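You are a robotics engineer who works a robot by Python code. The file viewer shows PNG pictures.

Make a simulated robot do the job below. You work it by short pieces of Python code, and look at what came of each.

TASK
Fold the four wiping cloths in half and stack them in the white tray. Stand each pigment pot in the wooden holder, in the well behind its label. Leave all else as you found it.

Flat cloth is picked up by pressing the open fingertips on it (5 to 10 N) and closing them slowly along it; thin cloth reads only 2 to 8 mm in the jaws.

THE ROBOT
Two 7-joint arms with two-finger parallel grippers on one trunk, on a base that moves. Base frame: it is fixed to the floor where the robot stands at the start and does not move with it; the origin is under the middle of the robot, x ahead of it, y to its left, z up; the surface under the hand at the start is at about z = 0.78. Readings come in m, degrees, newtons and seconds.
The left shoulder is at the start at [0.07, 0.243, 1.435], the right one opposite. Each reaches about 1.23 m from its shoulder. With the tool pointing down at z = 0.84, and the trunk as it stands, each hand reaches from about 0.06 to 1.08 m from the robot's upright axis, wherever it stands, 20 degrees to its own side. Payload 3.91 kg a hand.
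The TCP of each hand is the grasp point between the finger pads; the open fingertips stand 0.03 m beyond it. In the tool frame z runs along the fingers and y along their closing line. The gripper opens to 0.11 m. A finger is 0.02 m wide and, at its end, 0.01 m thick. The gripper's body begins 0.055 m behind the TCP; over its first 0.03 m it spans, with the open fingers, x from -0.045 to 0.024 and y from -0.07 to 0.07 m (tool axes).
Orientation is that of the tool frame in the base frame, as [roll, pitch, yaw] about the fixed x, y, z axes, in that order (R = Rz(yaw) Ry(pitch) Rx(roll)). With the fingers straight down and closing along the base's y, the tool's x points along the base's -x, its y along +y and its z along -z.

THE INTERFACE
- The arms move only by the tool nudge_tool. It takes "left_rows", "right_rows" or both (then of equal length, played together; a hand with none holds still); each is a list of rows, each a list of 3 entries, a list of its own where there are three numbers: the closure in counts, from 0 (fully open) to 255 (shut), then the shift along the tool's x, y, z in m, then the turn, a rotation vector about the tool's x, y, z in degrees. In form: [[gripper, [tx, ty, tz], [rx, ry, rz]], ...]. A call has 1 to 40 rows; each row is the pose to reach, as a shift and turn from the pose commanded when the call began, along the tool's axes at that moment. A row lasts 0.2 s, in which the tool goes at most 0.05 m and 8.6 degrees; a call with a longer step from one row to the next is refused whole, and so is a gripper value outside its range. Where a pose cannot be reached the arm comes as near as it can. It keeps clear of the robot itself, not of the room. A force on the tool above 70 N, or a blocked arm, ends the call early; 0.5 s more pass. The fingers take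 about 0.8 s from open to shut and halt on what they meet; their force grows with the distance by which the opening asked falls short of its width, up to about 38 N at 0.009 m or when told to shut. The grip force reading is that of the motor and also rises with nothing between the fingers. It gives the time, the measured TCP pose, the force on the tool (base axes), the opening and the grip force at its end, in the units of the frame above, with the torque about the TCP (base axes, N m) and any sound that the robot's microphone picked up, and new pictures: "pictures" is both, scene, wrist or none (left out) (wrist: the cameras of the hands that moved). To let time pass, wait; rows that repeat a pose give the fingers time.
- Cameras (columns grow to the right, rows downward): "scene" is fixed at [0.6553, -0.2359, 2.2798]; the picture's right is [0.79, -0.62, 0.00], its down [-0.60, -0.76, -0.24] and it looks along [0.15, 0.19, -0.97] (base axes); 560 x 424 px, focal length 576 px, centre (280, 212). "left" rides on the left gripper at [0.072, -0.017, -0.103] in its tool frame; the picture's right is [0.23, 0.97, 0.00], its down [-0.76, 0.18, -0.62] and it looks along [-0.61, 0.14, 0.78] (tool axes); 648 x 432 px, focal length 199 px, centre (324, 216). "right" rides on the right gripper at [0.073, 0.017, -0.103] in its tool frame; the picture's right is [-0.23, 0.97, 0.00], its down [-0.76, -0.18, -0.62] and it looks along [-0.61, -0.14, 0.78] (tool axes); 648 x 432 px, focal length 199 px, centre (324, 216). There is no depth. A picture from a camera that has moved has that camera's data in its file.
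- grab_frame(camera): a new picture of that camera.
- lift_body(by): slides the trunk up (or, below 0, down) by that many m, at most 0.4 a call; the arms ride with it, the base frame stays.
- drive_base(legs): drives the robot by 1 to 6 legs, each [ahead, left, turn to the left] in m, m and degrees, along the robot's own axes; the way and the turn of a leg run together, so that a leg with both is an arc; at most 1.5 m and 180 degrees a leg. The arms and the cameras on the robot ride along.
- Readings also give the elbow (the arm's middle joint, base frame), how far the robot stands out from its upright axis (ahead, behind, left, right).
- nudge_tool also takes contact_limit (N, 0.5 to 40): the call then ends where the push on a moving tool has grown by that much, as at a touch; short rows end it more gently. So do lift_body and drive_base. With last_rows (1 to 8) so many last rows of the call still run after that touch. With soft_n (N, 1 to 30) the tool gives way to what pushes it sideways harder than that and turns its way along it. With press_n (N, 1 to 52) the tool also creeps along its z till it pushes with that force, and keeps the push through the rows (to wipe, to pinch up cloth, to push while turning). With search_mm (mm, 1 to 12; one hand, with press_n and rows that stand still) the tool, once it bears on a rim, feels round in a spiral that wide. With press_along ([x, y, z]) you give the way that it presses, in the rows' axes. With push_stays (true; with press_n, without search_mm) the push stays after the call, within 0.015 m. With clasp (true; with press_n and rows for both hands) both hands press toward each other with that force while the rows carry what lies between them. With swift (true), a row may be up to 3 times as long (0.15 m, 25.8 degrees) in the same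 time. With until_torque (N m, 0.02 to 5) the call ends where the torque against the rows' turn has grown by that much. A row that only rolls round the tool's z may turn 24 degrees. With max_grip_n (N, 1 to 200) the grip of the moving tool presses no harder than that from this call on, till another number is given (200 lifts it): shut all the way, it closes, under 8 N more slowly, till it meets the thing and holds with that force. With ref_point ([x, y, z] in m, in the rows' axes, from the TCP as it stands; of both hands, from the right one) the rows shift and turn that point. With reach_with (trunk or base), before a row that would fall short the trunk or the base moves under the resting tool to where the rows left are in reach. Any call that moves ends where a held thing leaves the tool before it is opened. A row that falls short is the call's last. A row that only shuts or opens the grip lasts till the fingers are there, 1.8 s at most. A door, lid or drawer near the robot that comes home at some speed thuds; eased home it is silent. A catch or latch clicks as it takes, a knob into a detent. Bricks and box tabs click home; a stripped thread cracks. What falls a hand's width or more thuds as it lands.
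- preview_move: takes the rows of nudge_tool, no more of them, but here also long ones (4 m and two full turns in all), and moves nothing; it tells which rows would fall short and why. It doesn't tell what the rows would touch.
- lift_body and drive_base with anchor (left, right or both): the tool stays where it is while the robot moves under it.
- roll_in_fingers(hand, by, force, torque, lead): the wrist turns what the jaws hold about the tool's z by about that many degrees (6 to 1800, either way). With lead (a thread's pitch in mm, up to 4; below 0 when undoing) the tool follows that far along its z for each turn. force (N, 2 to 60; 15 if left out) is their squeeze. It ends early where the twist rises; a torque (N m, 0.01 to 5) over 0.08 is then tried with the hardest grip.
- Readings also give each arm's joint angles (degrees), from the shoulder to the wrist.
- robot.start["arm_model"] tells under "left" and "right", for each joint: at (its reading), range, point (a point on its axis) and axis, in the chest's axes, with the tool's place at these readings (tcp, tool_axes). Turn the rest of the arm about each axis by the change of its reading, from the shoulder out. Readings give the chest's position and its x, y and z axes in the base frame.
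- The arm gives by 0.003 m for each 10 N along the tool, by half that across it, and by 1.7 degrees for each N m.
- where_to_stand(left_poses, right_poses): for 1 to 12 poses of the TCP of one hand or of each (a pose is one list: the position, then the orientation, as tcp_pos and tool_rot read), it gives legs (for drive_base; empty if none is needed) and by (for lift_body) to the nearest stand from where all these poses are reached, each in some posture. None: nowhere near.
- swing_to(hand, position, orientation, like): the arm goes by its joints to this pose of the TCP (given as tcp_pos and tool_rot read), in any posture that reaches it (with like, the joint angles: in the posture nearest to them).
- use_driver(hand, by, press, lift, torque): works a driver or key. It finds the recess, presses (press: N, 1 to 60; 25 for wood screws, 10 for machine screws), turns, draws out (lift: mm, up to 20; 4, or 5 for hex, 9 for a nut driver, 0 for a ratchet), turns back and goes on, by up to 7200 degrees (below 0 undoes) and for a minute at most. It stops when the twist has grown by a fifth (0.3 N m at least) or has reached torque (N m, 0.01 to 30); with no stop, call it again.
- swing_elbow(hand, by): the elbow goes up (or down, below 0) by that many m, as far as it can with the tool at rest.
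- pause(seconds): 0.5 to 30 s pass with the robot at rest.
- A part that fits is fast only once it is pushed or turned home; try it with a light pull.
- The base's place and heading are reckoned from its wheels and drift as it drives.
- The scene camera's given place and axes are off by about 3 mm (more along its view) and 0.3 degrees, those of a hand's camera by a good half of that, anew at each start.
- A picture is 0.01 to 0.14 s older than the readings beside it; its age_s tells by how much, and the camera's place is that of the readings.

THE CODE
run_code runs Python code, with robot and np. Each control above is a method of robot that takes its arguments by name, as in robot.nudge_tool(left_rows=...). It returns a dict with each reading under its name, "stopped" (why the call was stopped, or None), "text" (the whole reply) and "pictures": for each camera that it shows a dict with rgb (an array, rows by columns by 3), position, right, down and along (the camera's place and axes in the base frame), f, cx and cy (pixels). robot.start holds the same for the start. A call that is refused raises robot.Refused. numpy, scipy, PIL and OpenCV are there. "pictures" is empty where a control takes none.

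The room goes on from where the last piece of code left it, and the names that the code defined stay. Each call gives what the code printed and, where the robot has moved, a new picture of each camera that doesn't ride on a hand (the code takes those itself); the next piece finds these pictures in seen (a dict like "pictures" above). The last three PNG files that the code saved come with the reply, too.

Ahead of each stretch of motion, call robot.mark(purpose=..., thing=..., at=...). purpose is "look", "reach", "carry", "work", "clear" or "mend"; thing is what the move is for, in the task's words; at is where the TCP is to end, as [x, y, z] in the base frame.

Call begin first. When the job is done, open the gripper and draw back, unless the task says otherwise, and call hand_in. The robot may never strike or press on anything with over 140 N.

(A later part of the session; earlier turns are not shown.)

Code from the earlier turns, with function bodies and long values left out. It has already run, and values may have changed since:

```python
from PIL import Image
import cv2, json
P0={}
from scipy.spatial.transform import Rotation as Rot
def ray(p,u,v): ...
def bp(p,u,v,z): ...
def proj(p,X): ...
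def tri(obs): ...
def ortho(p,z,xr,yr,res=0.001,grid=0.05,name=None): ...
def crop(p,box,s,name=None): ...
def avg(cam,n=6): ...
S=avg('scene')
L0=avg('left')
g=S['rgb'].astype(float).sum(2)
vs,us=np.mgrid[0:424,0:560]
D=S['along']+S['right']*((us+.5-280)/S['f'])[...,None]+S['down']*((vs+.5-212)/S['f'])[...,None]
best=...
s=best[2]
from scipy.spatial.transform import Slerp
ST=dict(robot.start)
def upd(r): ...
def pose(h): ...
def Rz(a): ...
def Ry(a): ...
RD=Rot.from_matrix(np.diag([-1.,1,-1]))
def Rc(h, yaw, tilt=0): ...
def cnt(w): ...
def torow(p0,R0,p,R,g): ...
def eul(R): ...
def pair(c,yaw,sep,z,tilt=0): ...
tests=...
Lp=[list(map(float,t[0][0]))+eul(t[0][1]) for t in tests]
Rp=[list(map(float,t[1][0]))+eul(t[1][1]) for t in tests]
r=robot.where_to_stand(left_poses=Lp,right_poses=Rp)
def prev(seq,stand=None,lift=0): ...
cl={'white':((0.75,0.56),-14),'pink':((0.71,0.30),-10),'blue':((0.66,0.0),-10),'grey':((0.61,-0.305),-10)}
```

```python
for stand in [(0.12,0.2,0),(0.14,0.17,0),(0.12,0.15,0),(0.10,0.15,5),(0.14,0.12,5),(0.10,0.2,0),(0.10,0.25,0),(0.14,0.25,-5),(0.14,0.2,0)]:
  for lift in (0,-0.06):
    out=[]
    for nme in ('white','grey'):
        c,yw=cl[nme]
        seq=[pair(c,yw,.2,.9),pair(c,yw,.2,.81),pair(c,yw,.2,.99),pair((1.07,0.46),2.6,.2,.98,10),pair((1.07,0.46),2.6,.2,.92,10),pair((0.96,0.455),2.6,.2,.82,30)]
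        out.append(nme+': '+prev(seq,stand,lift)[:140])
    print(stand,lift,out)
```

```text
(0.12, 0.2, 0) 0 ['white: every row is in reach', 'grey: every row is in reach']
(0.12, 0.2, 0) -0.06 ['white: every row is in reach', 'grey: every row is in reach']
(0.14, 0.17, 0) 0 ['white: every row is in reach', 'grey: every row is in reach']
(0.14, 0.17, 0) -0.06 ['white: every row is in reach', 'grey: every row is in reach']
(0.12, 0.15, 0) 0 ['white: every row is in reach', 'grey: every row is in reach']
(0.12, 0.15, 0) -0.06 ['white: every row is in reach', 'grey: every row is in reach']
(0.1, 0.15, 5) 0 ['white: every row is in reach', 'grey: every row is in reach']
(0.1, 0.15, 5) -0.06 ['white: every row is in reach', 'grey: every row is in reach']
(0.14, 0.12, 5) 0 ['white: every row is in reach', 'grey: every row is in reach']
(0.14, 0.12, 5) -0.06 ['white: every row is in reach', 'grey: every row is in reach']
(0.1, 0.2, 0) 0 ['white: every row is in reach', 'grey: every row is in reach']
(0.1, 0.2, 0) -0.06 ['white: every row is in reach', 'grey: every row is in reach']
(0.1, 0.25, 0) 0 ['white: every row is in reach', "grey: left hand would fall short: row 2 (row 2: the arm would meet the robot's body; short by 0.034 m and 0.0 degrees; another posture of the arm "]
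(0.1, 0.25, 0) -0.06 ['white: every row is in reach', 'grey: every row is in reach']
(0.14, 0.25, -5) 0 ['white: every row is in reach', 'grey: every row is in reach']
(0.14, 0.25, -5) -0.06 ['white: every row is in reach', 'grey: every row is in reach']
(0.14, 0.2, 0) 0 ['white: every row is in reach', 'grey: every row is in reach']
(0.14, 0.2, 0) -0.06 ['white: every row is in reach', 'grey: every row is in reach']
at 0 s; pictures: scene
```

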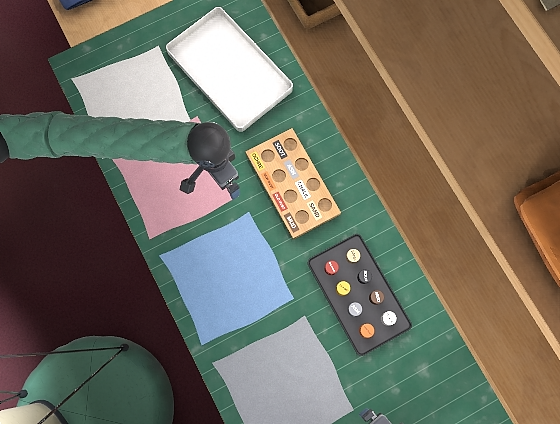

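```python
robot.mark(purpose='reach',thing='wiping cloths and white tray (stand within reach)',at=[0.928,0.336,1.003])
r=upd(robot.drive_base(legs=[[0.14,0.17,0]])); print(r['text'])
S1=avg('scene'); L1=avg('left'); R1=avg('right')
for p,nm in((S1,'a'),(L1,'b'),(R1,'c')): ortho(p,0.781,(0.40,1.25),(-0.6,0.8),name=nm+'.png')
```

```text
t: 2.5
left_tcp_pos: [0.9248, 0.3193, 1.0018]
left_tool_rot: [179.9, -0.1, 179.2]
left_ft_force: [0.2, 0.2, -0.1]
left_torque: [-0.02, 0.02, 0.01]
left_width: 0.1099
left_grip_force: 0.1
left_joint angles: [44.5, 32.0, -50.7, 96.2, 52.9, -102.2, 46.6]
left_elbow: [0.559, 0.663, 1.114]
right_tcp_pos: [0.8412, -0.3593, 0.992]
right_tool_rot: [179.9, -0.2, 179.2]
right_ft_force: [0.3, 0.3, -0.1]
right_torque: [-0.05, 0.03, 0.0]
right_width: 0.1099
right_grip_force: 0.0
right_joint angles: [17.0, 30.3, 2.3, 99.0, 31.5, -115.5, 2.9]
right_elbow: [0.367, -0.356, 1.0]
trunk travel left (down, up): [-0.88, 0.06]
robot x, y, heading: [0.1321, 0.1623, -1.1]
stands out: [0.85, 0.27, 0.6, 0.6]
chest position: [0.1466, 0.1628, 1.4346]
chest axes: [[0.9999, -0.0141, -0.0093], [0.0141, 0.9999, 0.0007], [0.0093, -0.0008, 1.0]]
at 2 s; pictures: scene, a.png, b.png, c.png
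```

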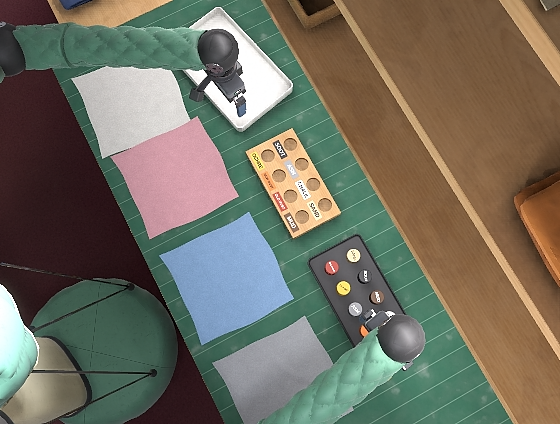

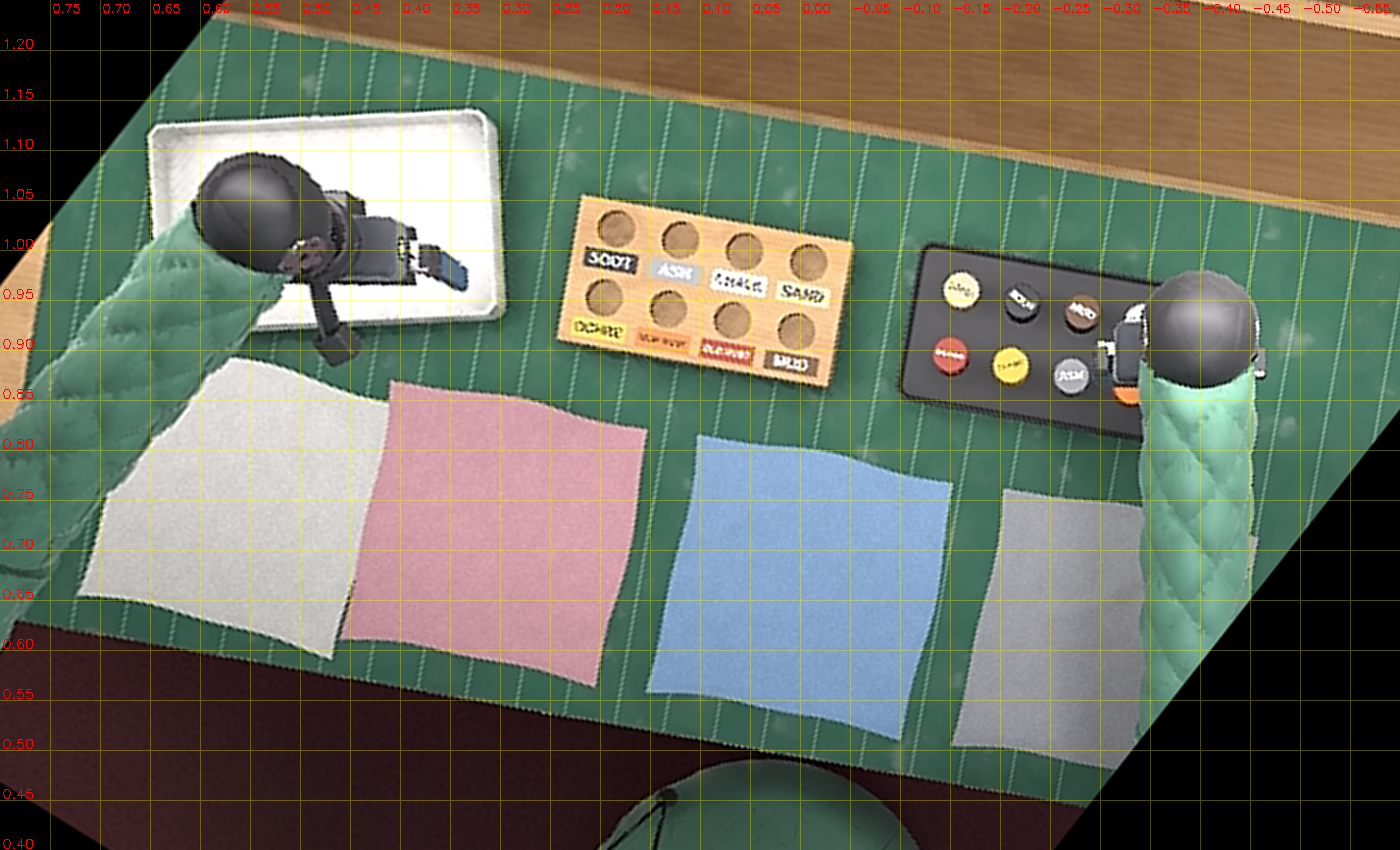

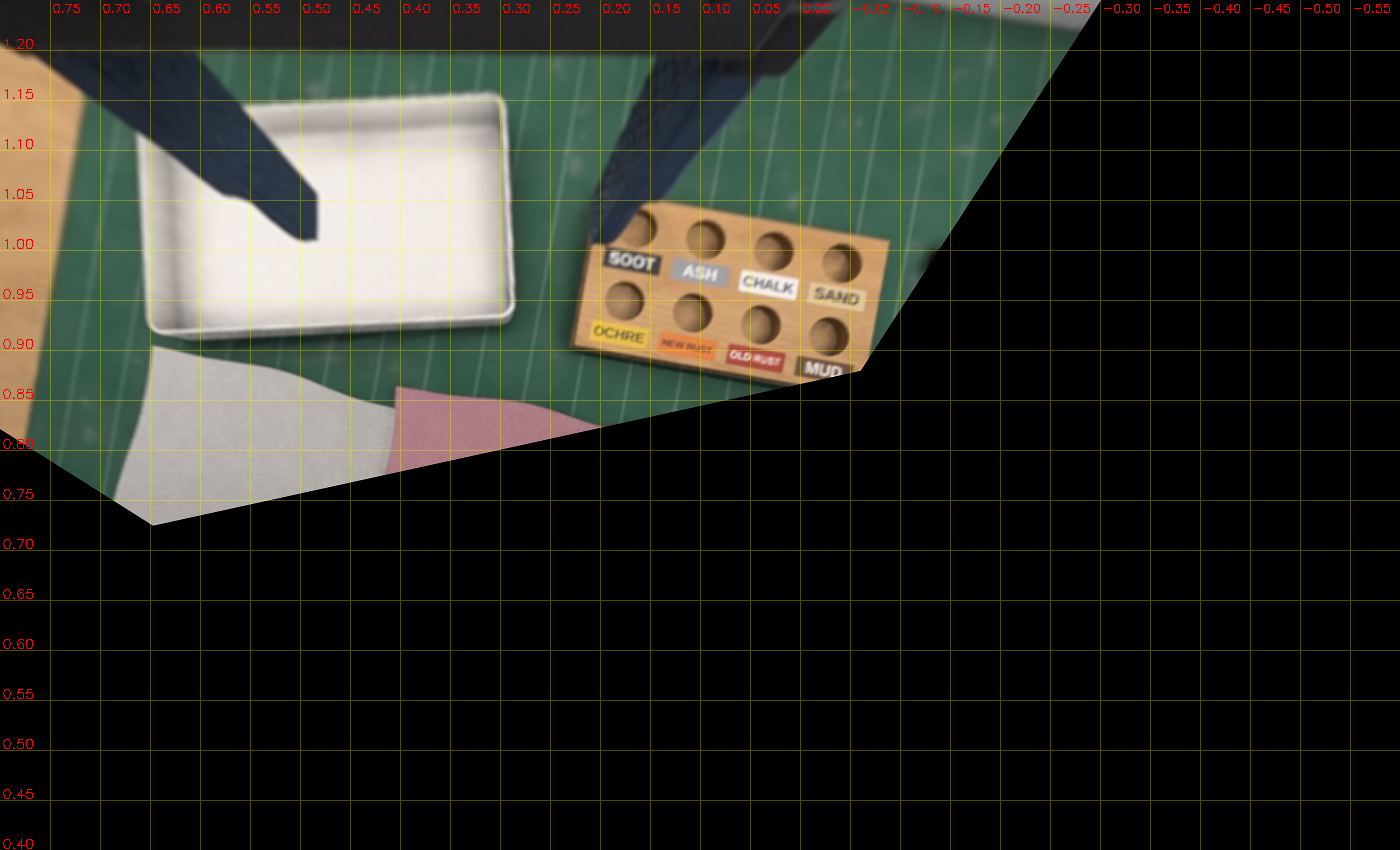

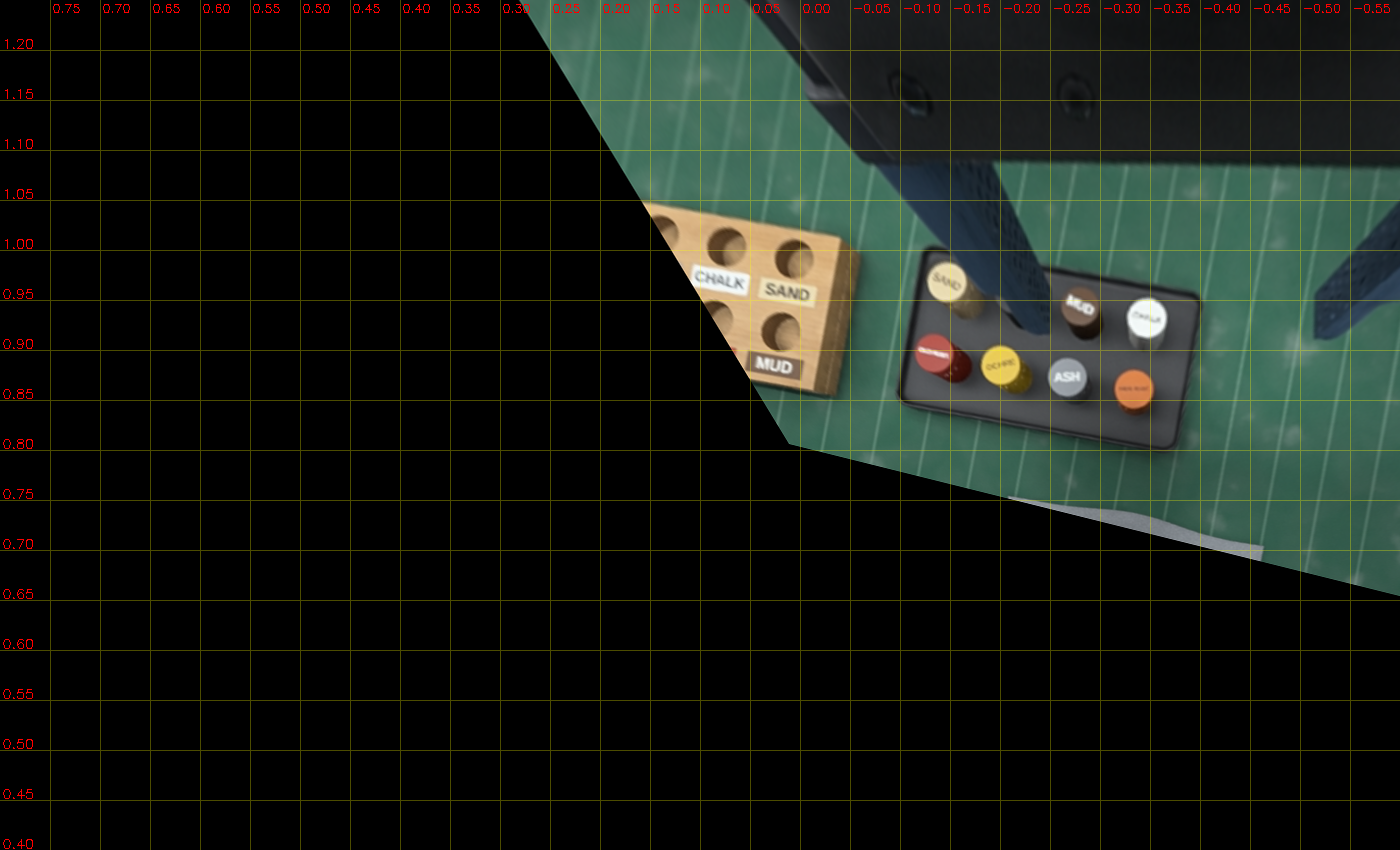

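```python
from scipy import ndimage as ndi
OFF=np.array([-0.006,-0.006,0])
def sc(p):
    q=dict(p); q['position']=p['position']+OFF; return q
def cloth_mask(p,z,xr,yr,seed,tol=28,res=0.001):
    im=ortho(p,z,xr,yr,res=res,grid=0); lab=cv2.cvtColor(cv2.GaussianBlur(im,(0,0),1.0),cv2.COLOR_RGB2LAB).astype(float)
    i,j=int((xr[1]-seed[0])/res),int((yr[1]-seed[1])/res)
    ref=lab[i-8:i+8,j-8:j+8].reshape(-1,3).mean(0)
    d=np.linalg.norm((lab-ref)*[0.35,1,1],axis=2)
    m=ndi.binary_opening(d<tol,iterations=1); l,_=ndi.label(m); m=ndi.binary_fill_holes(l==l[i,j])
    c=max(cv2.findContours(m.astype(np.uint8),cv2.RETR_EXTERNAL,cv2.CHAIN_APPROX_NONE)[0],key=len)[:,0,:]
    return np.stack([xr[1]-c[:,1]*res,yr[1]-c[:,0]*res],1),m,im
def corners(C,yaw):
    Q=Rz(-yaw).apply(np.c_[C,np.zeros(len(C))])[:,:2]
    return np.array([C[np.argmax(Q@d)] for d in([1,1],[1,-1],[-1,-1],[-1,1])])
CT={}
for nme,p,seed,tol in(('pink',S1,(0.71,0.3),17),('blue',S1,(0.66,0),20),('grey',S,(0.62,-0.3),14),('white',S1,(0.74,0.56),16),('white0',S,(0.8,0.6),16)):
    C,m,im=cloth_mask(sc(p),0.781,(0.4,0.95),(-0.55,0.8),seed,tol); CT[nme]=C
    K=corners(C,-11); ii,jj=np.nonzero(m)
    print(nme,K.round(4).tolist(),'centroid',round(0.95-ii.mean()*.001,4),round(0.8-jj.mean()*.001,4),'area',m.sum()*1e-6, np.linalg.norm(K-np.roll(K,-1,0),axis=1).round(3))
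for nme in('pink','blue'):
    C=CT[nme];K=corners(C,-11); c=K.mean(0); e=(K[0]+K[3]-K[1]-K[2]); yw=np.degrees(np.arctan2(-e[0],e[1]))
    Q=Rz(-yw).apply(np.c_[C-c,np.zeros(len(C))])
    print(nme,c,yw)
    for v in(-.12,-.1,-.06,0,.06,.1,.12):
        a=Q[np.abs(Q[:,1]-v)<.002,0]; b=Q[np.abs(Q[:,0]-v)<.002,1]; print(v,'u range',a.min().round(4),a.max().round(4),' v range',b.min().round(4),b.max().round(4))
```

```text
pink [[0.86, 0.402], [0.813, 0.15], [0.559, 0.202], [0.608, 0.452]] centroid 0.7142 0.298 area 0.067108 [0.256 0.259 0.255 0.257]
blue [[0.809, 0.096], [0.76, -0.158], [0.505, -0.105], [0.553, 0.147]] centroid 0.6605 -0.0086 area 0.067393 [0.259 0.26  0.257 0.261]
grey [[0.755, -0.21], [0.706, -0.463], [0.476, -0.321], [0.501, -0.158]] centroid 0.6201 -0.3003 area 0.057526 [0.258 0.27  0.165 0.259]
white [[0.886, 0.564], [0.841, 0.405], [0.586, 0.464], [0.651, 0.716]] centroid 0.7381 0.5459 area 0.060051 [0.165 0.262 0.26  0.28 ]
white0 [[0.903, 0.647], [0.846, 0.396], [0.633, 0.583], [0.651, 0.715]] centroid 0.7709 0.5786 area 0.048809 [0.257 0.283 0.133 0.261]
pink [0.71   0.3015] -10.826249739628546
-0.12 u range -0.129 0.1309  v range -0.1283 0.1294
-0.1 u range -0.1265 0.1304  v range -0.1283 0.1272
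-0.06 u range -0.1228 0.132  v range -0.13 0.1289
0 u range -0.1239 0.1386  v range -0.1366 0.1281
0.06 u range -0.1212 0.1334  v range -0.1349 0.1239
0.1 u range -0.1253 0.1317  v range -0.1321 0.1257
0.12 u range -0.1281 0.1311  v range -0.1311 0.1275
blue [ 0.65675 -0.005  ] -10.851924959243886
-0.12 u range -0.1302 0.1315  v range -0.1277 0.1305
-0.1 u range -0.1279 0.1306  v range -0.1278 0.1283
-0.06 u range -0.1238 0.1327  v range -0.1303 0.128
0 u range -0.1243 0.1389  v range -0.1366 0.1275
0.06 u range -0.1224 0.1335  v range -0.1344 0.1235
0.1 u range -0.126 0.1317  v range -0.1318 0.1252
0.12 u range -0.13 0.1312  v range -0.1315 0.1278
at 2 s; pictures: none, as the robot has not moved
```

```python
from scipy.interpolate import CubicSpline, PchipInterpolator
G={'left':0,'right':0}
def plan(ways,v=0.04,w=7.0,ramp=2.0,start=None,nmin=2):
    # ways: {hand:[(p,R,g),...]} same number of waypoints per hand; smooth path with eased ends
    hs=list(ways); full={}
    for h in hs:
        p0,R0=pose(h) if not start or h not in start else start[h]
        full[h]=[(p0,R0,G[h])]+[(np.array(a,float),b,c) for a,b,c in ways[h]]
    K=len(full[hs[0]]); T=[0]
    for k in range(1,K):
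        T.append(T[-1]+max(0.3,max(max(np.linalg.norm(full[h][k][0]-full[h][k-1][0])/v,np.degrees((full[h][k-1][1].inv()*full[h][k][1]).magnitude())/w) for h in hs)))
    T=np.array(T); N=max(nmin,int(np.ceil(T[-1]+ramp)))
    while True:
        tt=np.linspace(0,N,N*20+1); rp=min(ramp,N/2); sp=np.clip(np.minimum(tt,N-tt)/max(rp,1e-6),0,1); s=np.cumsum(sp); s=(s-s[0])/(s[-1]-s[0])*T[-1]; s=s[20::20]
        rows={};ok=True;abs_={}
        for h in hs:
            f=full[h]; p0,R0,_=f[0]
            Pp=PchipInterpolator(T,np.array([a[0] for a in f]))(s)
            Rr=Slerp(T,Rot.concatenate([a[1] for a in f]))(np.clip(s,0,T[-1]))
            gg=np.interp(s,T,[a[2] for a in f])
            rows[h]=[torow(p0,R0,Pp[i],Rr[i],round(gg[i])) for i in range(N)]; abs_[h]=(Pp,Rr)
            pp=np.vstack([p0,Pp]); RR=Rot.concatenate([R0,Rr])
            if np.linalg.norm(np.diff(pp,axis=0),axis=1).max()>0.049 or np.degrees((RR[:-1].inv()*RR[1:]).magnitude()).max()>8.4: ok=False
        if ok: break
        N+=1
    return rows,abs_
def brief(r,hs=('left','right')):
    print('t',r.get('t'),'stopped',r.get('stopped'))
    for h in hs: print(' ',h,r[h+'_tcp_pos'],r[h+'_tool_rot'],'F',r[h+'_ft_force'],'w',r[h+'_width'],'gf',r[h+'_grip_force'],'q',r[h+'_joint angles'],'elb',r[h+'_elbow'])
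    extra=[l for l in r['text'].split('\n') if not l.startswith(('left_','right_','t:','trunk','robot x','stands','chest'))]
    if extra: print('  ',extra)
def send(rows,check=True,show=True,**kw):
    a={h+'_rows':rows[h] for h in rows}
    if check:
        t=robot.preview_move(**a)['text']
        if 'every row is in reach' not in t: raise RuntimeError(t)
    r=upd(robot.nudge_tool(**a,**kw))
    for h in rows: G[h]=rows[h][-1][0]
    if show: brief(r,list(rows))
    return r
def go(ways,v=0.04,w=7.0,ramp=2.0,hold=0,start=None,**kw):
    rows,_=plan(ways,v,w,ramp,start)
    for h in rows: rows[h]+= [rows[h][-1]]*hold
    return send(rows,**kw)
def both(c,yaw,sep,z,tilt,g):
    a,b=pair(c,yaw,sep,z,tilt); return (a[0],a[1],g),(b[0],b[1],g)
def W2(*ws): return {'left':[w[0] for w in ws],'right':[w[1] for w in ws]}
def mid(K,yaw): return (np.array(K)+Rz(yaw).apply([0.003,-0.004,0])[:2])
cp=mid((0.710,0.3015),-10.8); gO=cnt(0.055)
print(cp,gO)
hv=both(cp,-10.8,.2,0.85,0,gO)
pre=both(cp+[0.01,-0.0],-10.8,.24,0.92,0,gO)
rows,ab=plan(W2(pre,hv)); print(len(rows['left']))
print(robot.preview_move(left_rows=rows['left'],right_rows=rows['right'])['text'])
print(np.linalg.norm(ab['left'][0]-ab['right'][0],axis=1).round(3)); print(ab['right'][0].round(3))
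robot.mark(purpose='reach',thing='pink wiping cloth',at=[float(x) for x in hv[0][0]])
r=send(rows)
L2=avg('left',4);R2=avg('right',4)
ortho(L2,0.781,(0.5,0.95),(0.0,0.6),res=0.0006,name='a.png');ortho(R2,0.781,(0.5,0.95),(0.0,0.6),res=0.0006,name='b.png')
Image.fromarray(np.vstack([L2['rgb'],R2['rgb']])).save('c.png')
```

```text
[0.71219734 0.29700871] 128
22
every row is in reach
[0.675 0.65  0.617 0.585 0.554 0.523 0.493 0.464 0.437 0.41  0.385 0.361
 0.338 0.317 0.297 0.279 0.263 0.249 0.236 0.218 0.204 0.2  ]
[[ 0.838 -0.346  0.992]
 [ 0.829 -0.309  0.992]
 [ 0.817 -0.263  0.991]
 [ 0.805 -0.219  0.99 ]
 [ 0.795 -0.177  0.989]
 [ 0.785 -0.138  0.987]
 [ 0.775 -0.1    0.985]
 [ 0.766 -0.065  0.982]
 [ 0.757 -0.032  0.979]
 [ 0.749 -0.001  0.975]
 [ 0.742  0.028  0.971]
 [ 0.734  0.055  0.966]
 [ 0.728  0.079  0.961]
 [ 0.722  0.102  0.955]
 [ 0.716  0.122  0.949]
 [ 0.711  0.14   0.942]
 [ 0.706  0.157  0.934]
 [ 0.702  0.171  0.926]
 [ 0.699  0.183  0.916]
 [ 0.696  0.192  0.886]
 [ 0.694  0.197  0.858]
 [ 0.693  0.199  0.85 ]]
t 8.0 stopped None
  left [0.7296, 0.3953, 0.852] [-180.0, 0.3, 79.1] F [0.4, 0.2, 0.0] w 0.0539 gf 0.1 q [35.6, 50.4, -67.9, 111.8, 51.3, -81.5, -42.5] elb [0.439, 0.797, 1.142]
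  right [0.6923, 0.199, 0.8517] [-179.8, 0.0, -101.0] F [0.1, 0.1, -0.1] w 0.0539 gf 0.0 q [35.7, 23.8, -72.0, 106.9, 40.7, -95.0, -7.4] elb [0.503, -0.27, 1.029]
   ["left joints allow a turn about the tool's z of: [140.0, -280.0]", "right joints allow a turn about the tool's z of: [200.0, -200.0]"]
at 8 s; pictures: scene, a.png, b.png, c.png
```

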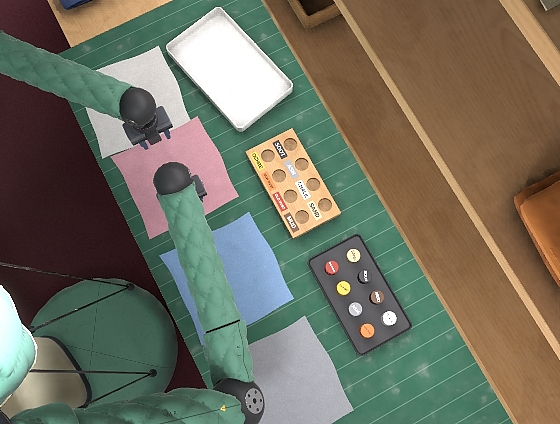

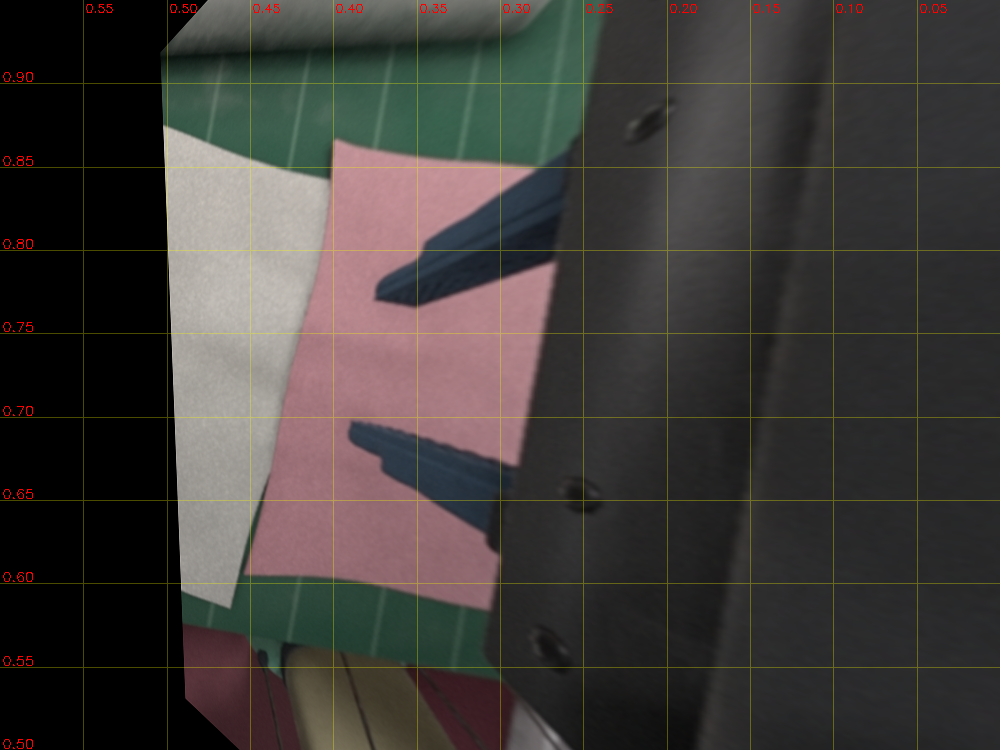

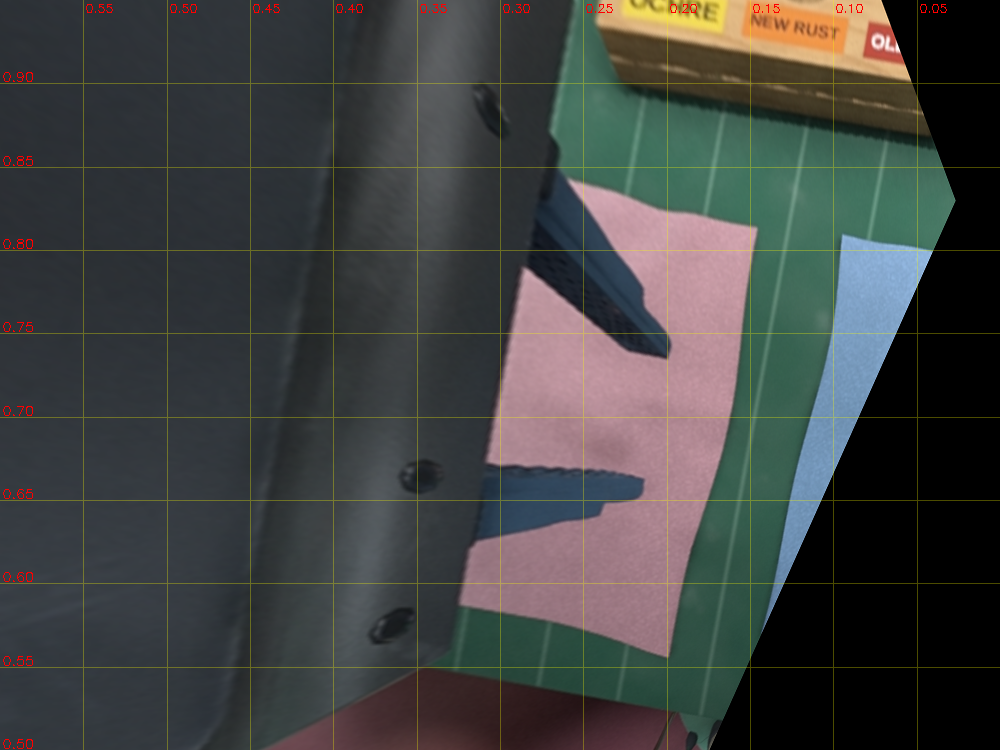

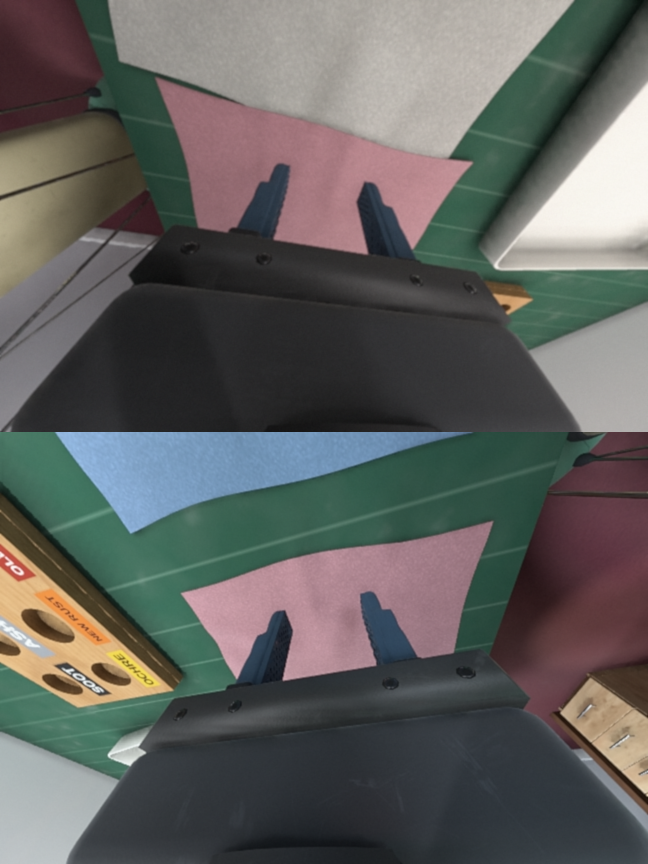

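```python
def read():
    return upd(robot.grab_frame(camera='scene'))
r=read(); print({k:r[k] for k in r if 'tcp' in k or 'rot' in k})
cp=mid((0.710,0.2995),-10.8)
tg=both(cp,-10.8,.2,0.816,0,gO)
robot.mark(purpose='reach',thing='pink wiping cloth',at=[float(x) for x in tg[0][0]])
r=go(W2(tg),v=0.02)
def pinch(hs=('left','right'),n0=7,force=7,step=12):
    g0=G[hs[0]]; gs=[g0]*n0+list(range(g0+step,225,step))+[255,255,255]
    rows={h:[[int(g),[0,0,0],[0,0,0]] for g in gs] for h in hs}
    return send(rows,check=False,press_n=force)
r=pinch()
def wr(name='c.png',s=1.5):
    a=robot.grab_frame(camera='left')['pictures']['left'];b=robot.grab_frame(camera='right')['pictures']['right']
    im=Image.fromarray(np.vstack([a['rgb'],b['rgb']])); im.resize((int(im.width*s),int(im.height*s)),Image.LANCZOS).save(name); return a,b
wr();
```

```text
{}
t 9.2 stopped None
  left [0.7307, 0.3941, 0.8159] [179.9, -0.1, 79.1] F [0.0, 0.2, -0.1] w 0.0539 gf 0.1 q [34.2, 48.9, -68.9, 108.6, 49.1, -79.1, -43.3] elb [0.438, 0.787, 1.128]
  right [0.6932, 0.1964, 0.8161] [-179.9, -0.1, -100.4] F [0.4, 0.1, 0.0] w 0.0539 gf 0.0 q [34.6, 23.6, -73.0, 103.8, 39.3, -91.8, -9.2] elb [0.495, -0.268, 1.022]
   ["left joints allow a turn about the tool's z of: [140.0, -280.0]", "right joints allow a turn about the tool's z of: [200.0, -200.0]"]
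t 15.4 stopped None
  left [0.7312, 0.3933, 0.8116] [179.7, 0.0, 79.3] F [0.8, -0.8, 5.8] w 0.0028 gf 37.9 q [34.0, 48.7, -68.8, 108.0, 48.9, -78.6, -43.3] elb [0.437, 0.785, 1.125]
  right [0.694, 0.1963, 0.8129] [180.0, -0.1, -100.5] F [0.4, -2.2, 8.5] w 0.0028 gf 37.9 q [34.5, 23.4, -72.9, 103.2, 39.4, -91.6, -9.4] elb [0.495, -0.267, 1.021]
   ["left joints allow a turn about the tool's z of: [140.0, -280.0]", "right joints allow a turn about the tool's z of: [200.0, -200.0]"]
at 15 s; pictures: scene, c.png
```

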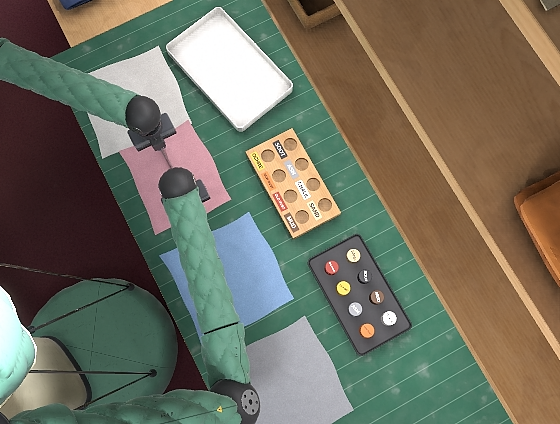

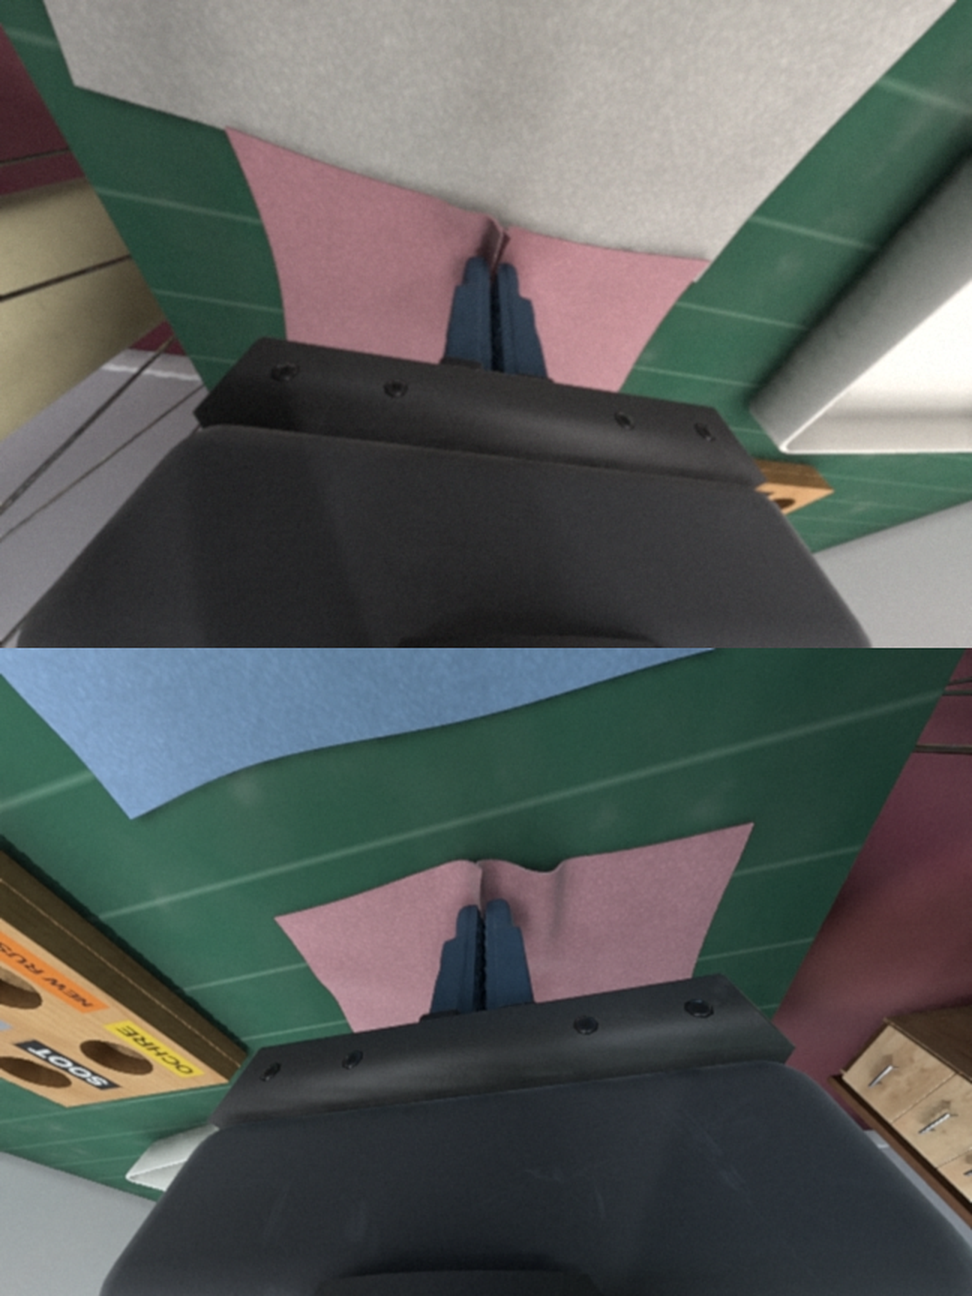

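```python
La,Ra=wr()
ortho(La,0.781,(0.55,0.90),(0.3,0.52),res=0.0005,grid=0.02,name='a.png');ortho(Ra,0.781,(0.55,0.90),(0.08,0.3),res=0.0005,grid=0.02,name='b.png')
up=both(cp,-10.8,.2,0.97,0,255)
robot.mark(purpose='work',thing='pink wiping cloth (fold in half)',at=[float(x) for x in up[0][0]])
r=go(W2(up),v=0.018,ramp=3)
La,Ra=wr()
```

```text
t 18.3 stopped None
  left [0.7314, 0.3922, 0.9675] [-179.8, -0.1, 79.3] F [0.1, -0.5, -0.1] w 0.0028 gf 37.9 q [40.5, 52.8, -63.7, 120.2, 57.9, -90.8, -39.5] elb [0.455, 0.812, 1.177]
  right [0.693, 0.1967, 0.9676] [179.9, -0.1, -101.1] F [0.4, 0.6, -0.4] w 0.0021 gf 37.7 q [42.9, 24.7, -70.7, 115.3, 49.4, -103.0, -1.5] elb [0.55, -0.279, 1.073]
   ["left joints allow a turn about the tool's z of: [140.0, -230.0]", "right joints allow a turn about the tool's z of: [190.0, -190.0]"]
at 18 s; pictures: scene, a.png, b.png, c.png
```

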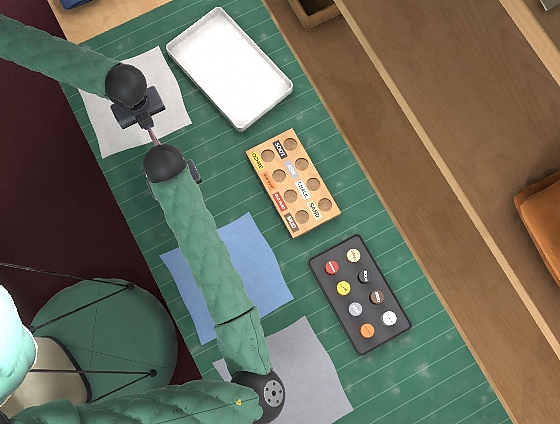

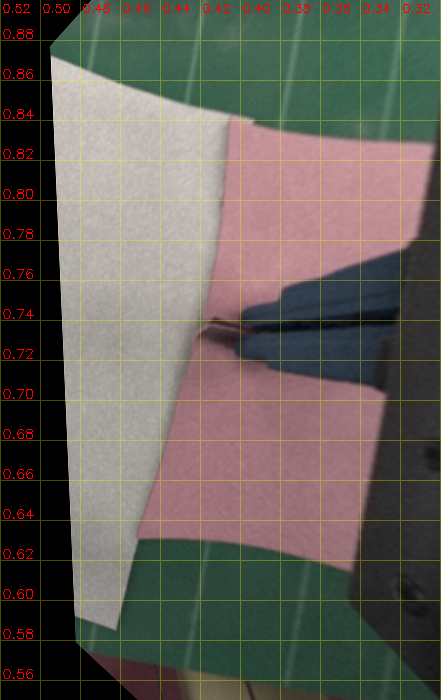

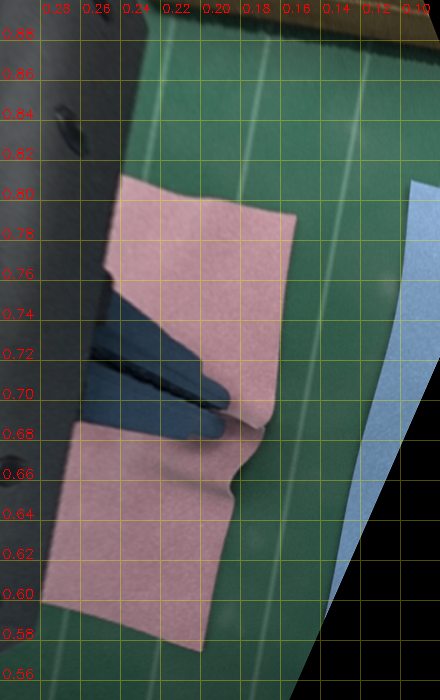

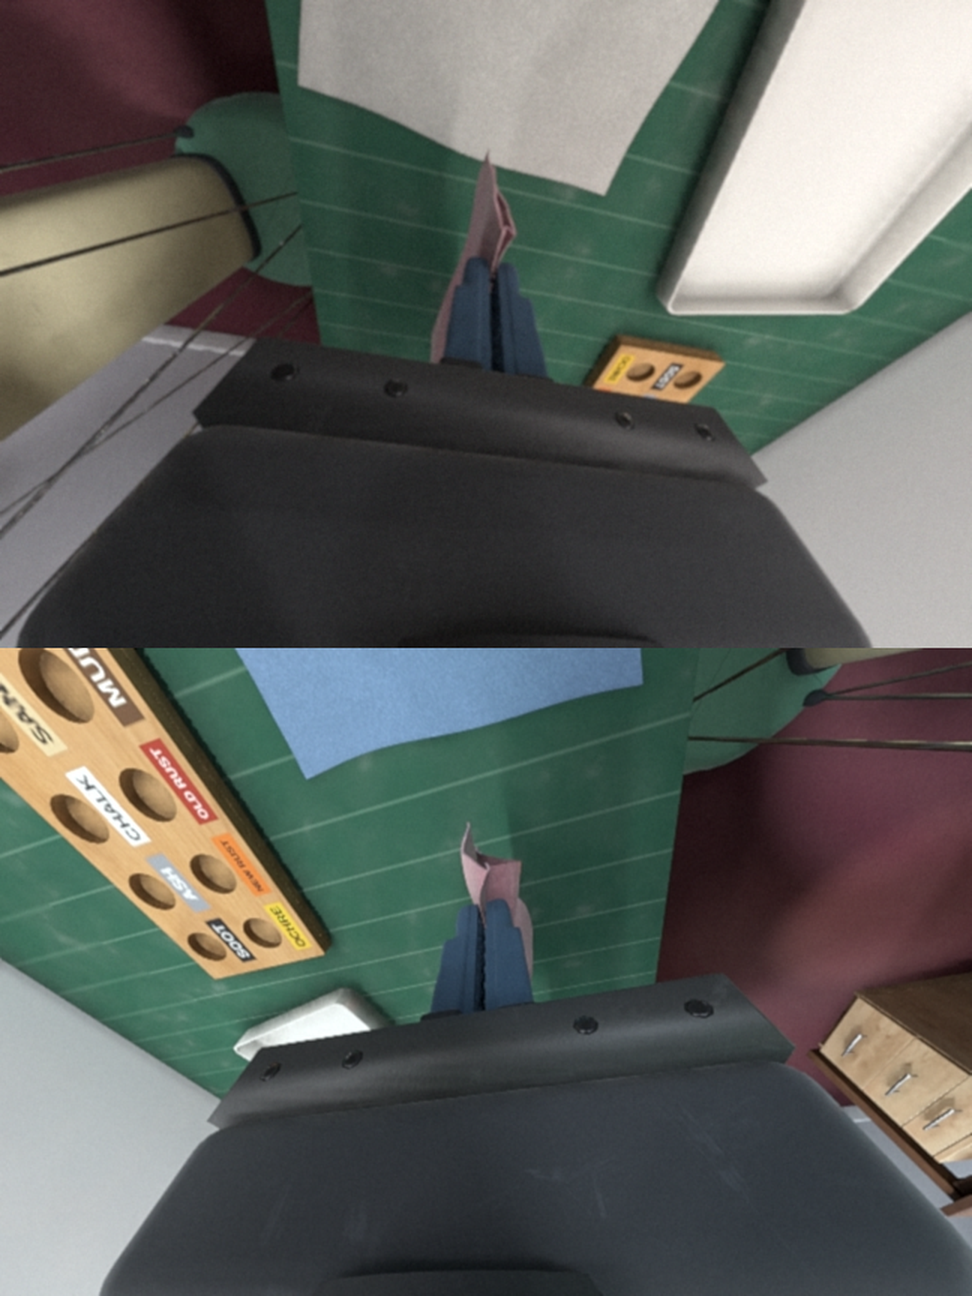

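```python
crop(Ra,(260,80,400,240),6,'a.png')
# tray centre from the left camera (rim plane)
ortho(L1,0.814,(0.88,1.15),(0.26,0.66),res=0.0004,grid=0.02,name='b.png')
TC=np.array([1.016,0.455]); TY=2.6; FL=0.784
def tipstate():
    (pl,Rl),(pr,Rr)=pose('left'),pose('right')
    tl=pl+Rl.apply([0,0,.03]); tr=pr+Rr.apply([0,0,.03]); e=tl-tr; yw=np.degrees(np.arctan2(-e[0],e[1]))
    zz=Rz(-yw).apply(Rl.apply([0,0,1])+Rr.apply([0,0,1])); 
    return np.r_[(tl+tr)/2,yw,np.degrees(np.arctan2(zz[0],-zz[2])),np.linalg.norm(e[:2]),G['left']]
def tippair(s):
    out={}
    for h,sg in(('left',1),('right',-1)):
        R=Rc(h,s[3],s[4]); t=np.array(s[:3])+Rz(s[3]).apply([0,sg*s[5]/2,0]); out[h]=(t-R.apply([0,0,.03]),R)
    return out
def pairrows(ws,ramp=2.0):
    # ws: [(state, speed m/row)], state = tip x,y,z,yaw,tilt,sep,g
    s0=tipstate(); A=np.array([s0]+[w[0] for w in ws],float); T=[0]
    for k in range(1,len(A)):
        a,b=tippair(A[k-1]),tippair(A[k])
        d=max(max(np.linalg.norm(a[h][0]-b[h][0]),np.linalg.norm(A[k,:3]-A[k-1,:3]))/ws[k-1][1] for h in a)
        T.append(T[-1]+max(d,abs(A[k,4]-A[k-1,4])/5,abs(A[k,3]-A[k-1,3])/5,abs(A[k,6]-A[k-1,6])/40,0.3))
    T=np.array(T); N=int(np.ceil(T[-1]+ramp)); f=PchipInterpolator(T,A)
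    tt=np.linspace(0,N,N*20+1); sp=np.clip(np.minimum(tt,N-tt)/min(ramp,N/2),0,1); s=np.cumsum(sp); s=(s-s[0])/(s[-1]-s[0])*T[-1]; X=f(s[20::20])
    rows={h:[torow(*pose(h),*tippair(x)[h],round(x[6])) for x in X] for h in('left','right')}
    return rows,X
def intray(u,z,tilt,g=255,v=0,sep=.2):
    c=TC+Rz(TY).apply([u,v,0])[:2]; return [c[0],c[1],z,TY,tilt,sep,g]
print(tipstate())
ws=[(intray(-0.07,0.945,14),0.03),(intray(0.045,0.925,20),0.025),(intray(0.07,FL+0.113,20),0.012)]
rows,X=pairrows(ws); print(X.round(3))
robot.mark(purpose='carry',thing='folded pink wiping cloth to the white tray',at=[float(x) for x in tippair(X[-1])['left'][0]])
r=send(rows); La,Ra=wr()
```

```text
[ 7.12122681e-01  2.94464796e-01  9.37550160e-01 -1.10973761e+01
 -1.50346884e-01  1.99339546e-01  2.55000000e+02]
[[ 7.1800e-01  3.0100e-01  9.3800e-01 -1.0499e+01  2.4600e-01  1.9900e-01
   2.5500e+02]
 [ 7.3600e-01  3.2000e-01  9.4000e-01 -8.8050e+00  1.3900e+00  1.9900e-01
   2.5500e+02]
 [ 7.5900e-01  3.4300e-01  9.4100e-01 -6.6930e+00  2.8690e+00  2.0000e-01
   2.5500e+02]
 [ 7.8200e-01  3.6500e-01  9.4200e-01 -4.7320e+00  4.3270e+00  2.0000e-01
   2.5500e+02]
 [ 8.0500e-01  3.8500e-01  9.4300e-01 -2.9460e+00  5.7640e+00  2.0000e-01
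   2.5500e+02]
 [ 8.2800e-01  4.0300e-01  9.4400e-01 -1.3630e+00  7.1800e+00  2.0000e-01
   2.5500e+02]
 [ 8.5200e-01  4.1800e-01  9.4500e-01 -8.0000e-03  8.5780e+00  2.0000e-01
   2.5500e+02]
 [ 8.7500e-01  4.3100e-01  9.4500e-01  1.0920e+00  9.9570e+00  2.0000e-01
   2.5500e+02]
 [ 8.9900e-01  4.4100e-01  9.4500e-01  1.9110e+00  1.1318e+01  2.0000e-01
   2.5500e+02]
 [ 9.2200e-01  4.4800e-01  9.4500e-01  2.4220e+00  1.2663e+01  2.0000e-01
   2.5500e+02]
 [ 9.4600e-01  4.5200e-01  9.4500e-01  2.6000e+00  1.3991e+01  2.0000e-01
   2.5500e+02]
 [ 9.7200e-01  4.5300e-01  9.4400e-01  2.6000e+00  1.5494e+01  2.0000e-01
   2.5500e+02]
 [ 1.0000e+00  4.5500e-01  9.4000e-01  2.6000e+00  1.7159e+01  2.0000e-01
   2.5500e+02]
 [ 1.0270e+00  4.5600e-01  9.3500e-01  2.6000e+00  1.8670e+01  2.0000e-01
   2.5500e+02]
 [ 1.0490e+00  4.5700e-01  9.3000e-01  2.6000e+00  1.9713e+01  2.0000e-01
   2.5500e+02]
 [ 1.0630e+00  4.5700e-01  9.2400e-01  2.6000e+00  2.0000e+01  2.0000e-01
   2.5500e+02]
 [ 1.0740e+00  4.5800e-01  9.1600e-01  2.6000e+00  2.0000e+01  2.0000e-01
   2.5500e+02]
 [ 1.0820e+00  4.5800e-01  9.0700e-01  2.6000e+00  2.0000e+01  2.0000e-01
   2.5500e+02]
 [ 1.0850e+00  4.5800e-01  9.0000e-01  2.6000e+00  2.0000e+01  2.0000e-01
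   2.5500e+02]
 [ 1.0860e+00  4.5800e-01  8.9700e-01  2.6000e+00  2.0000e+01  2.0000e-01
   2.5500e+02]]
t 23.3 stopped None
  left [1.0711, 0.5576, 0.9253] [160.2, -0.2, 92.4] F [0.1, 0.0, -0.5] w 0.0028 gf 37.8 q [49.1, 43.2, -58.0, 76.6, 50.7, -67.5, -57.7] elb [0.539, 0.748, 1.178]
  right [1.0795, 0.3598, 0.9255] [-160.2, 0.1, -87.3] F [-0.3, 0.6, 0.2] w 0.0021 gf 38.2 q [60.4, -3.3, -73.5, 52.3, 40.0, -71.9, -37.5] elb [0.673, -0.02, 1.179]
   ["left joints allow a turn about the tool's z of: [120.0, -290.0]", "right joints allow a turn about the tool's z of: [220.0, -140.0]"]
at 23 s; pictures: scene, a.png, b.png, c.png
```

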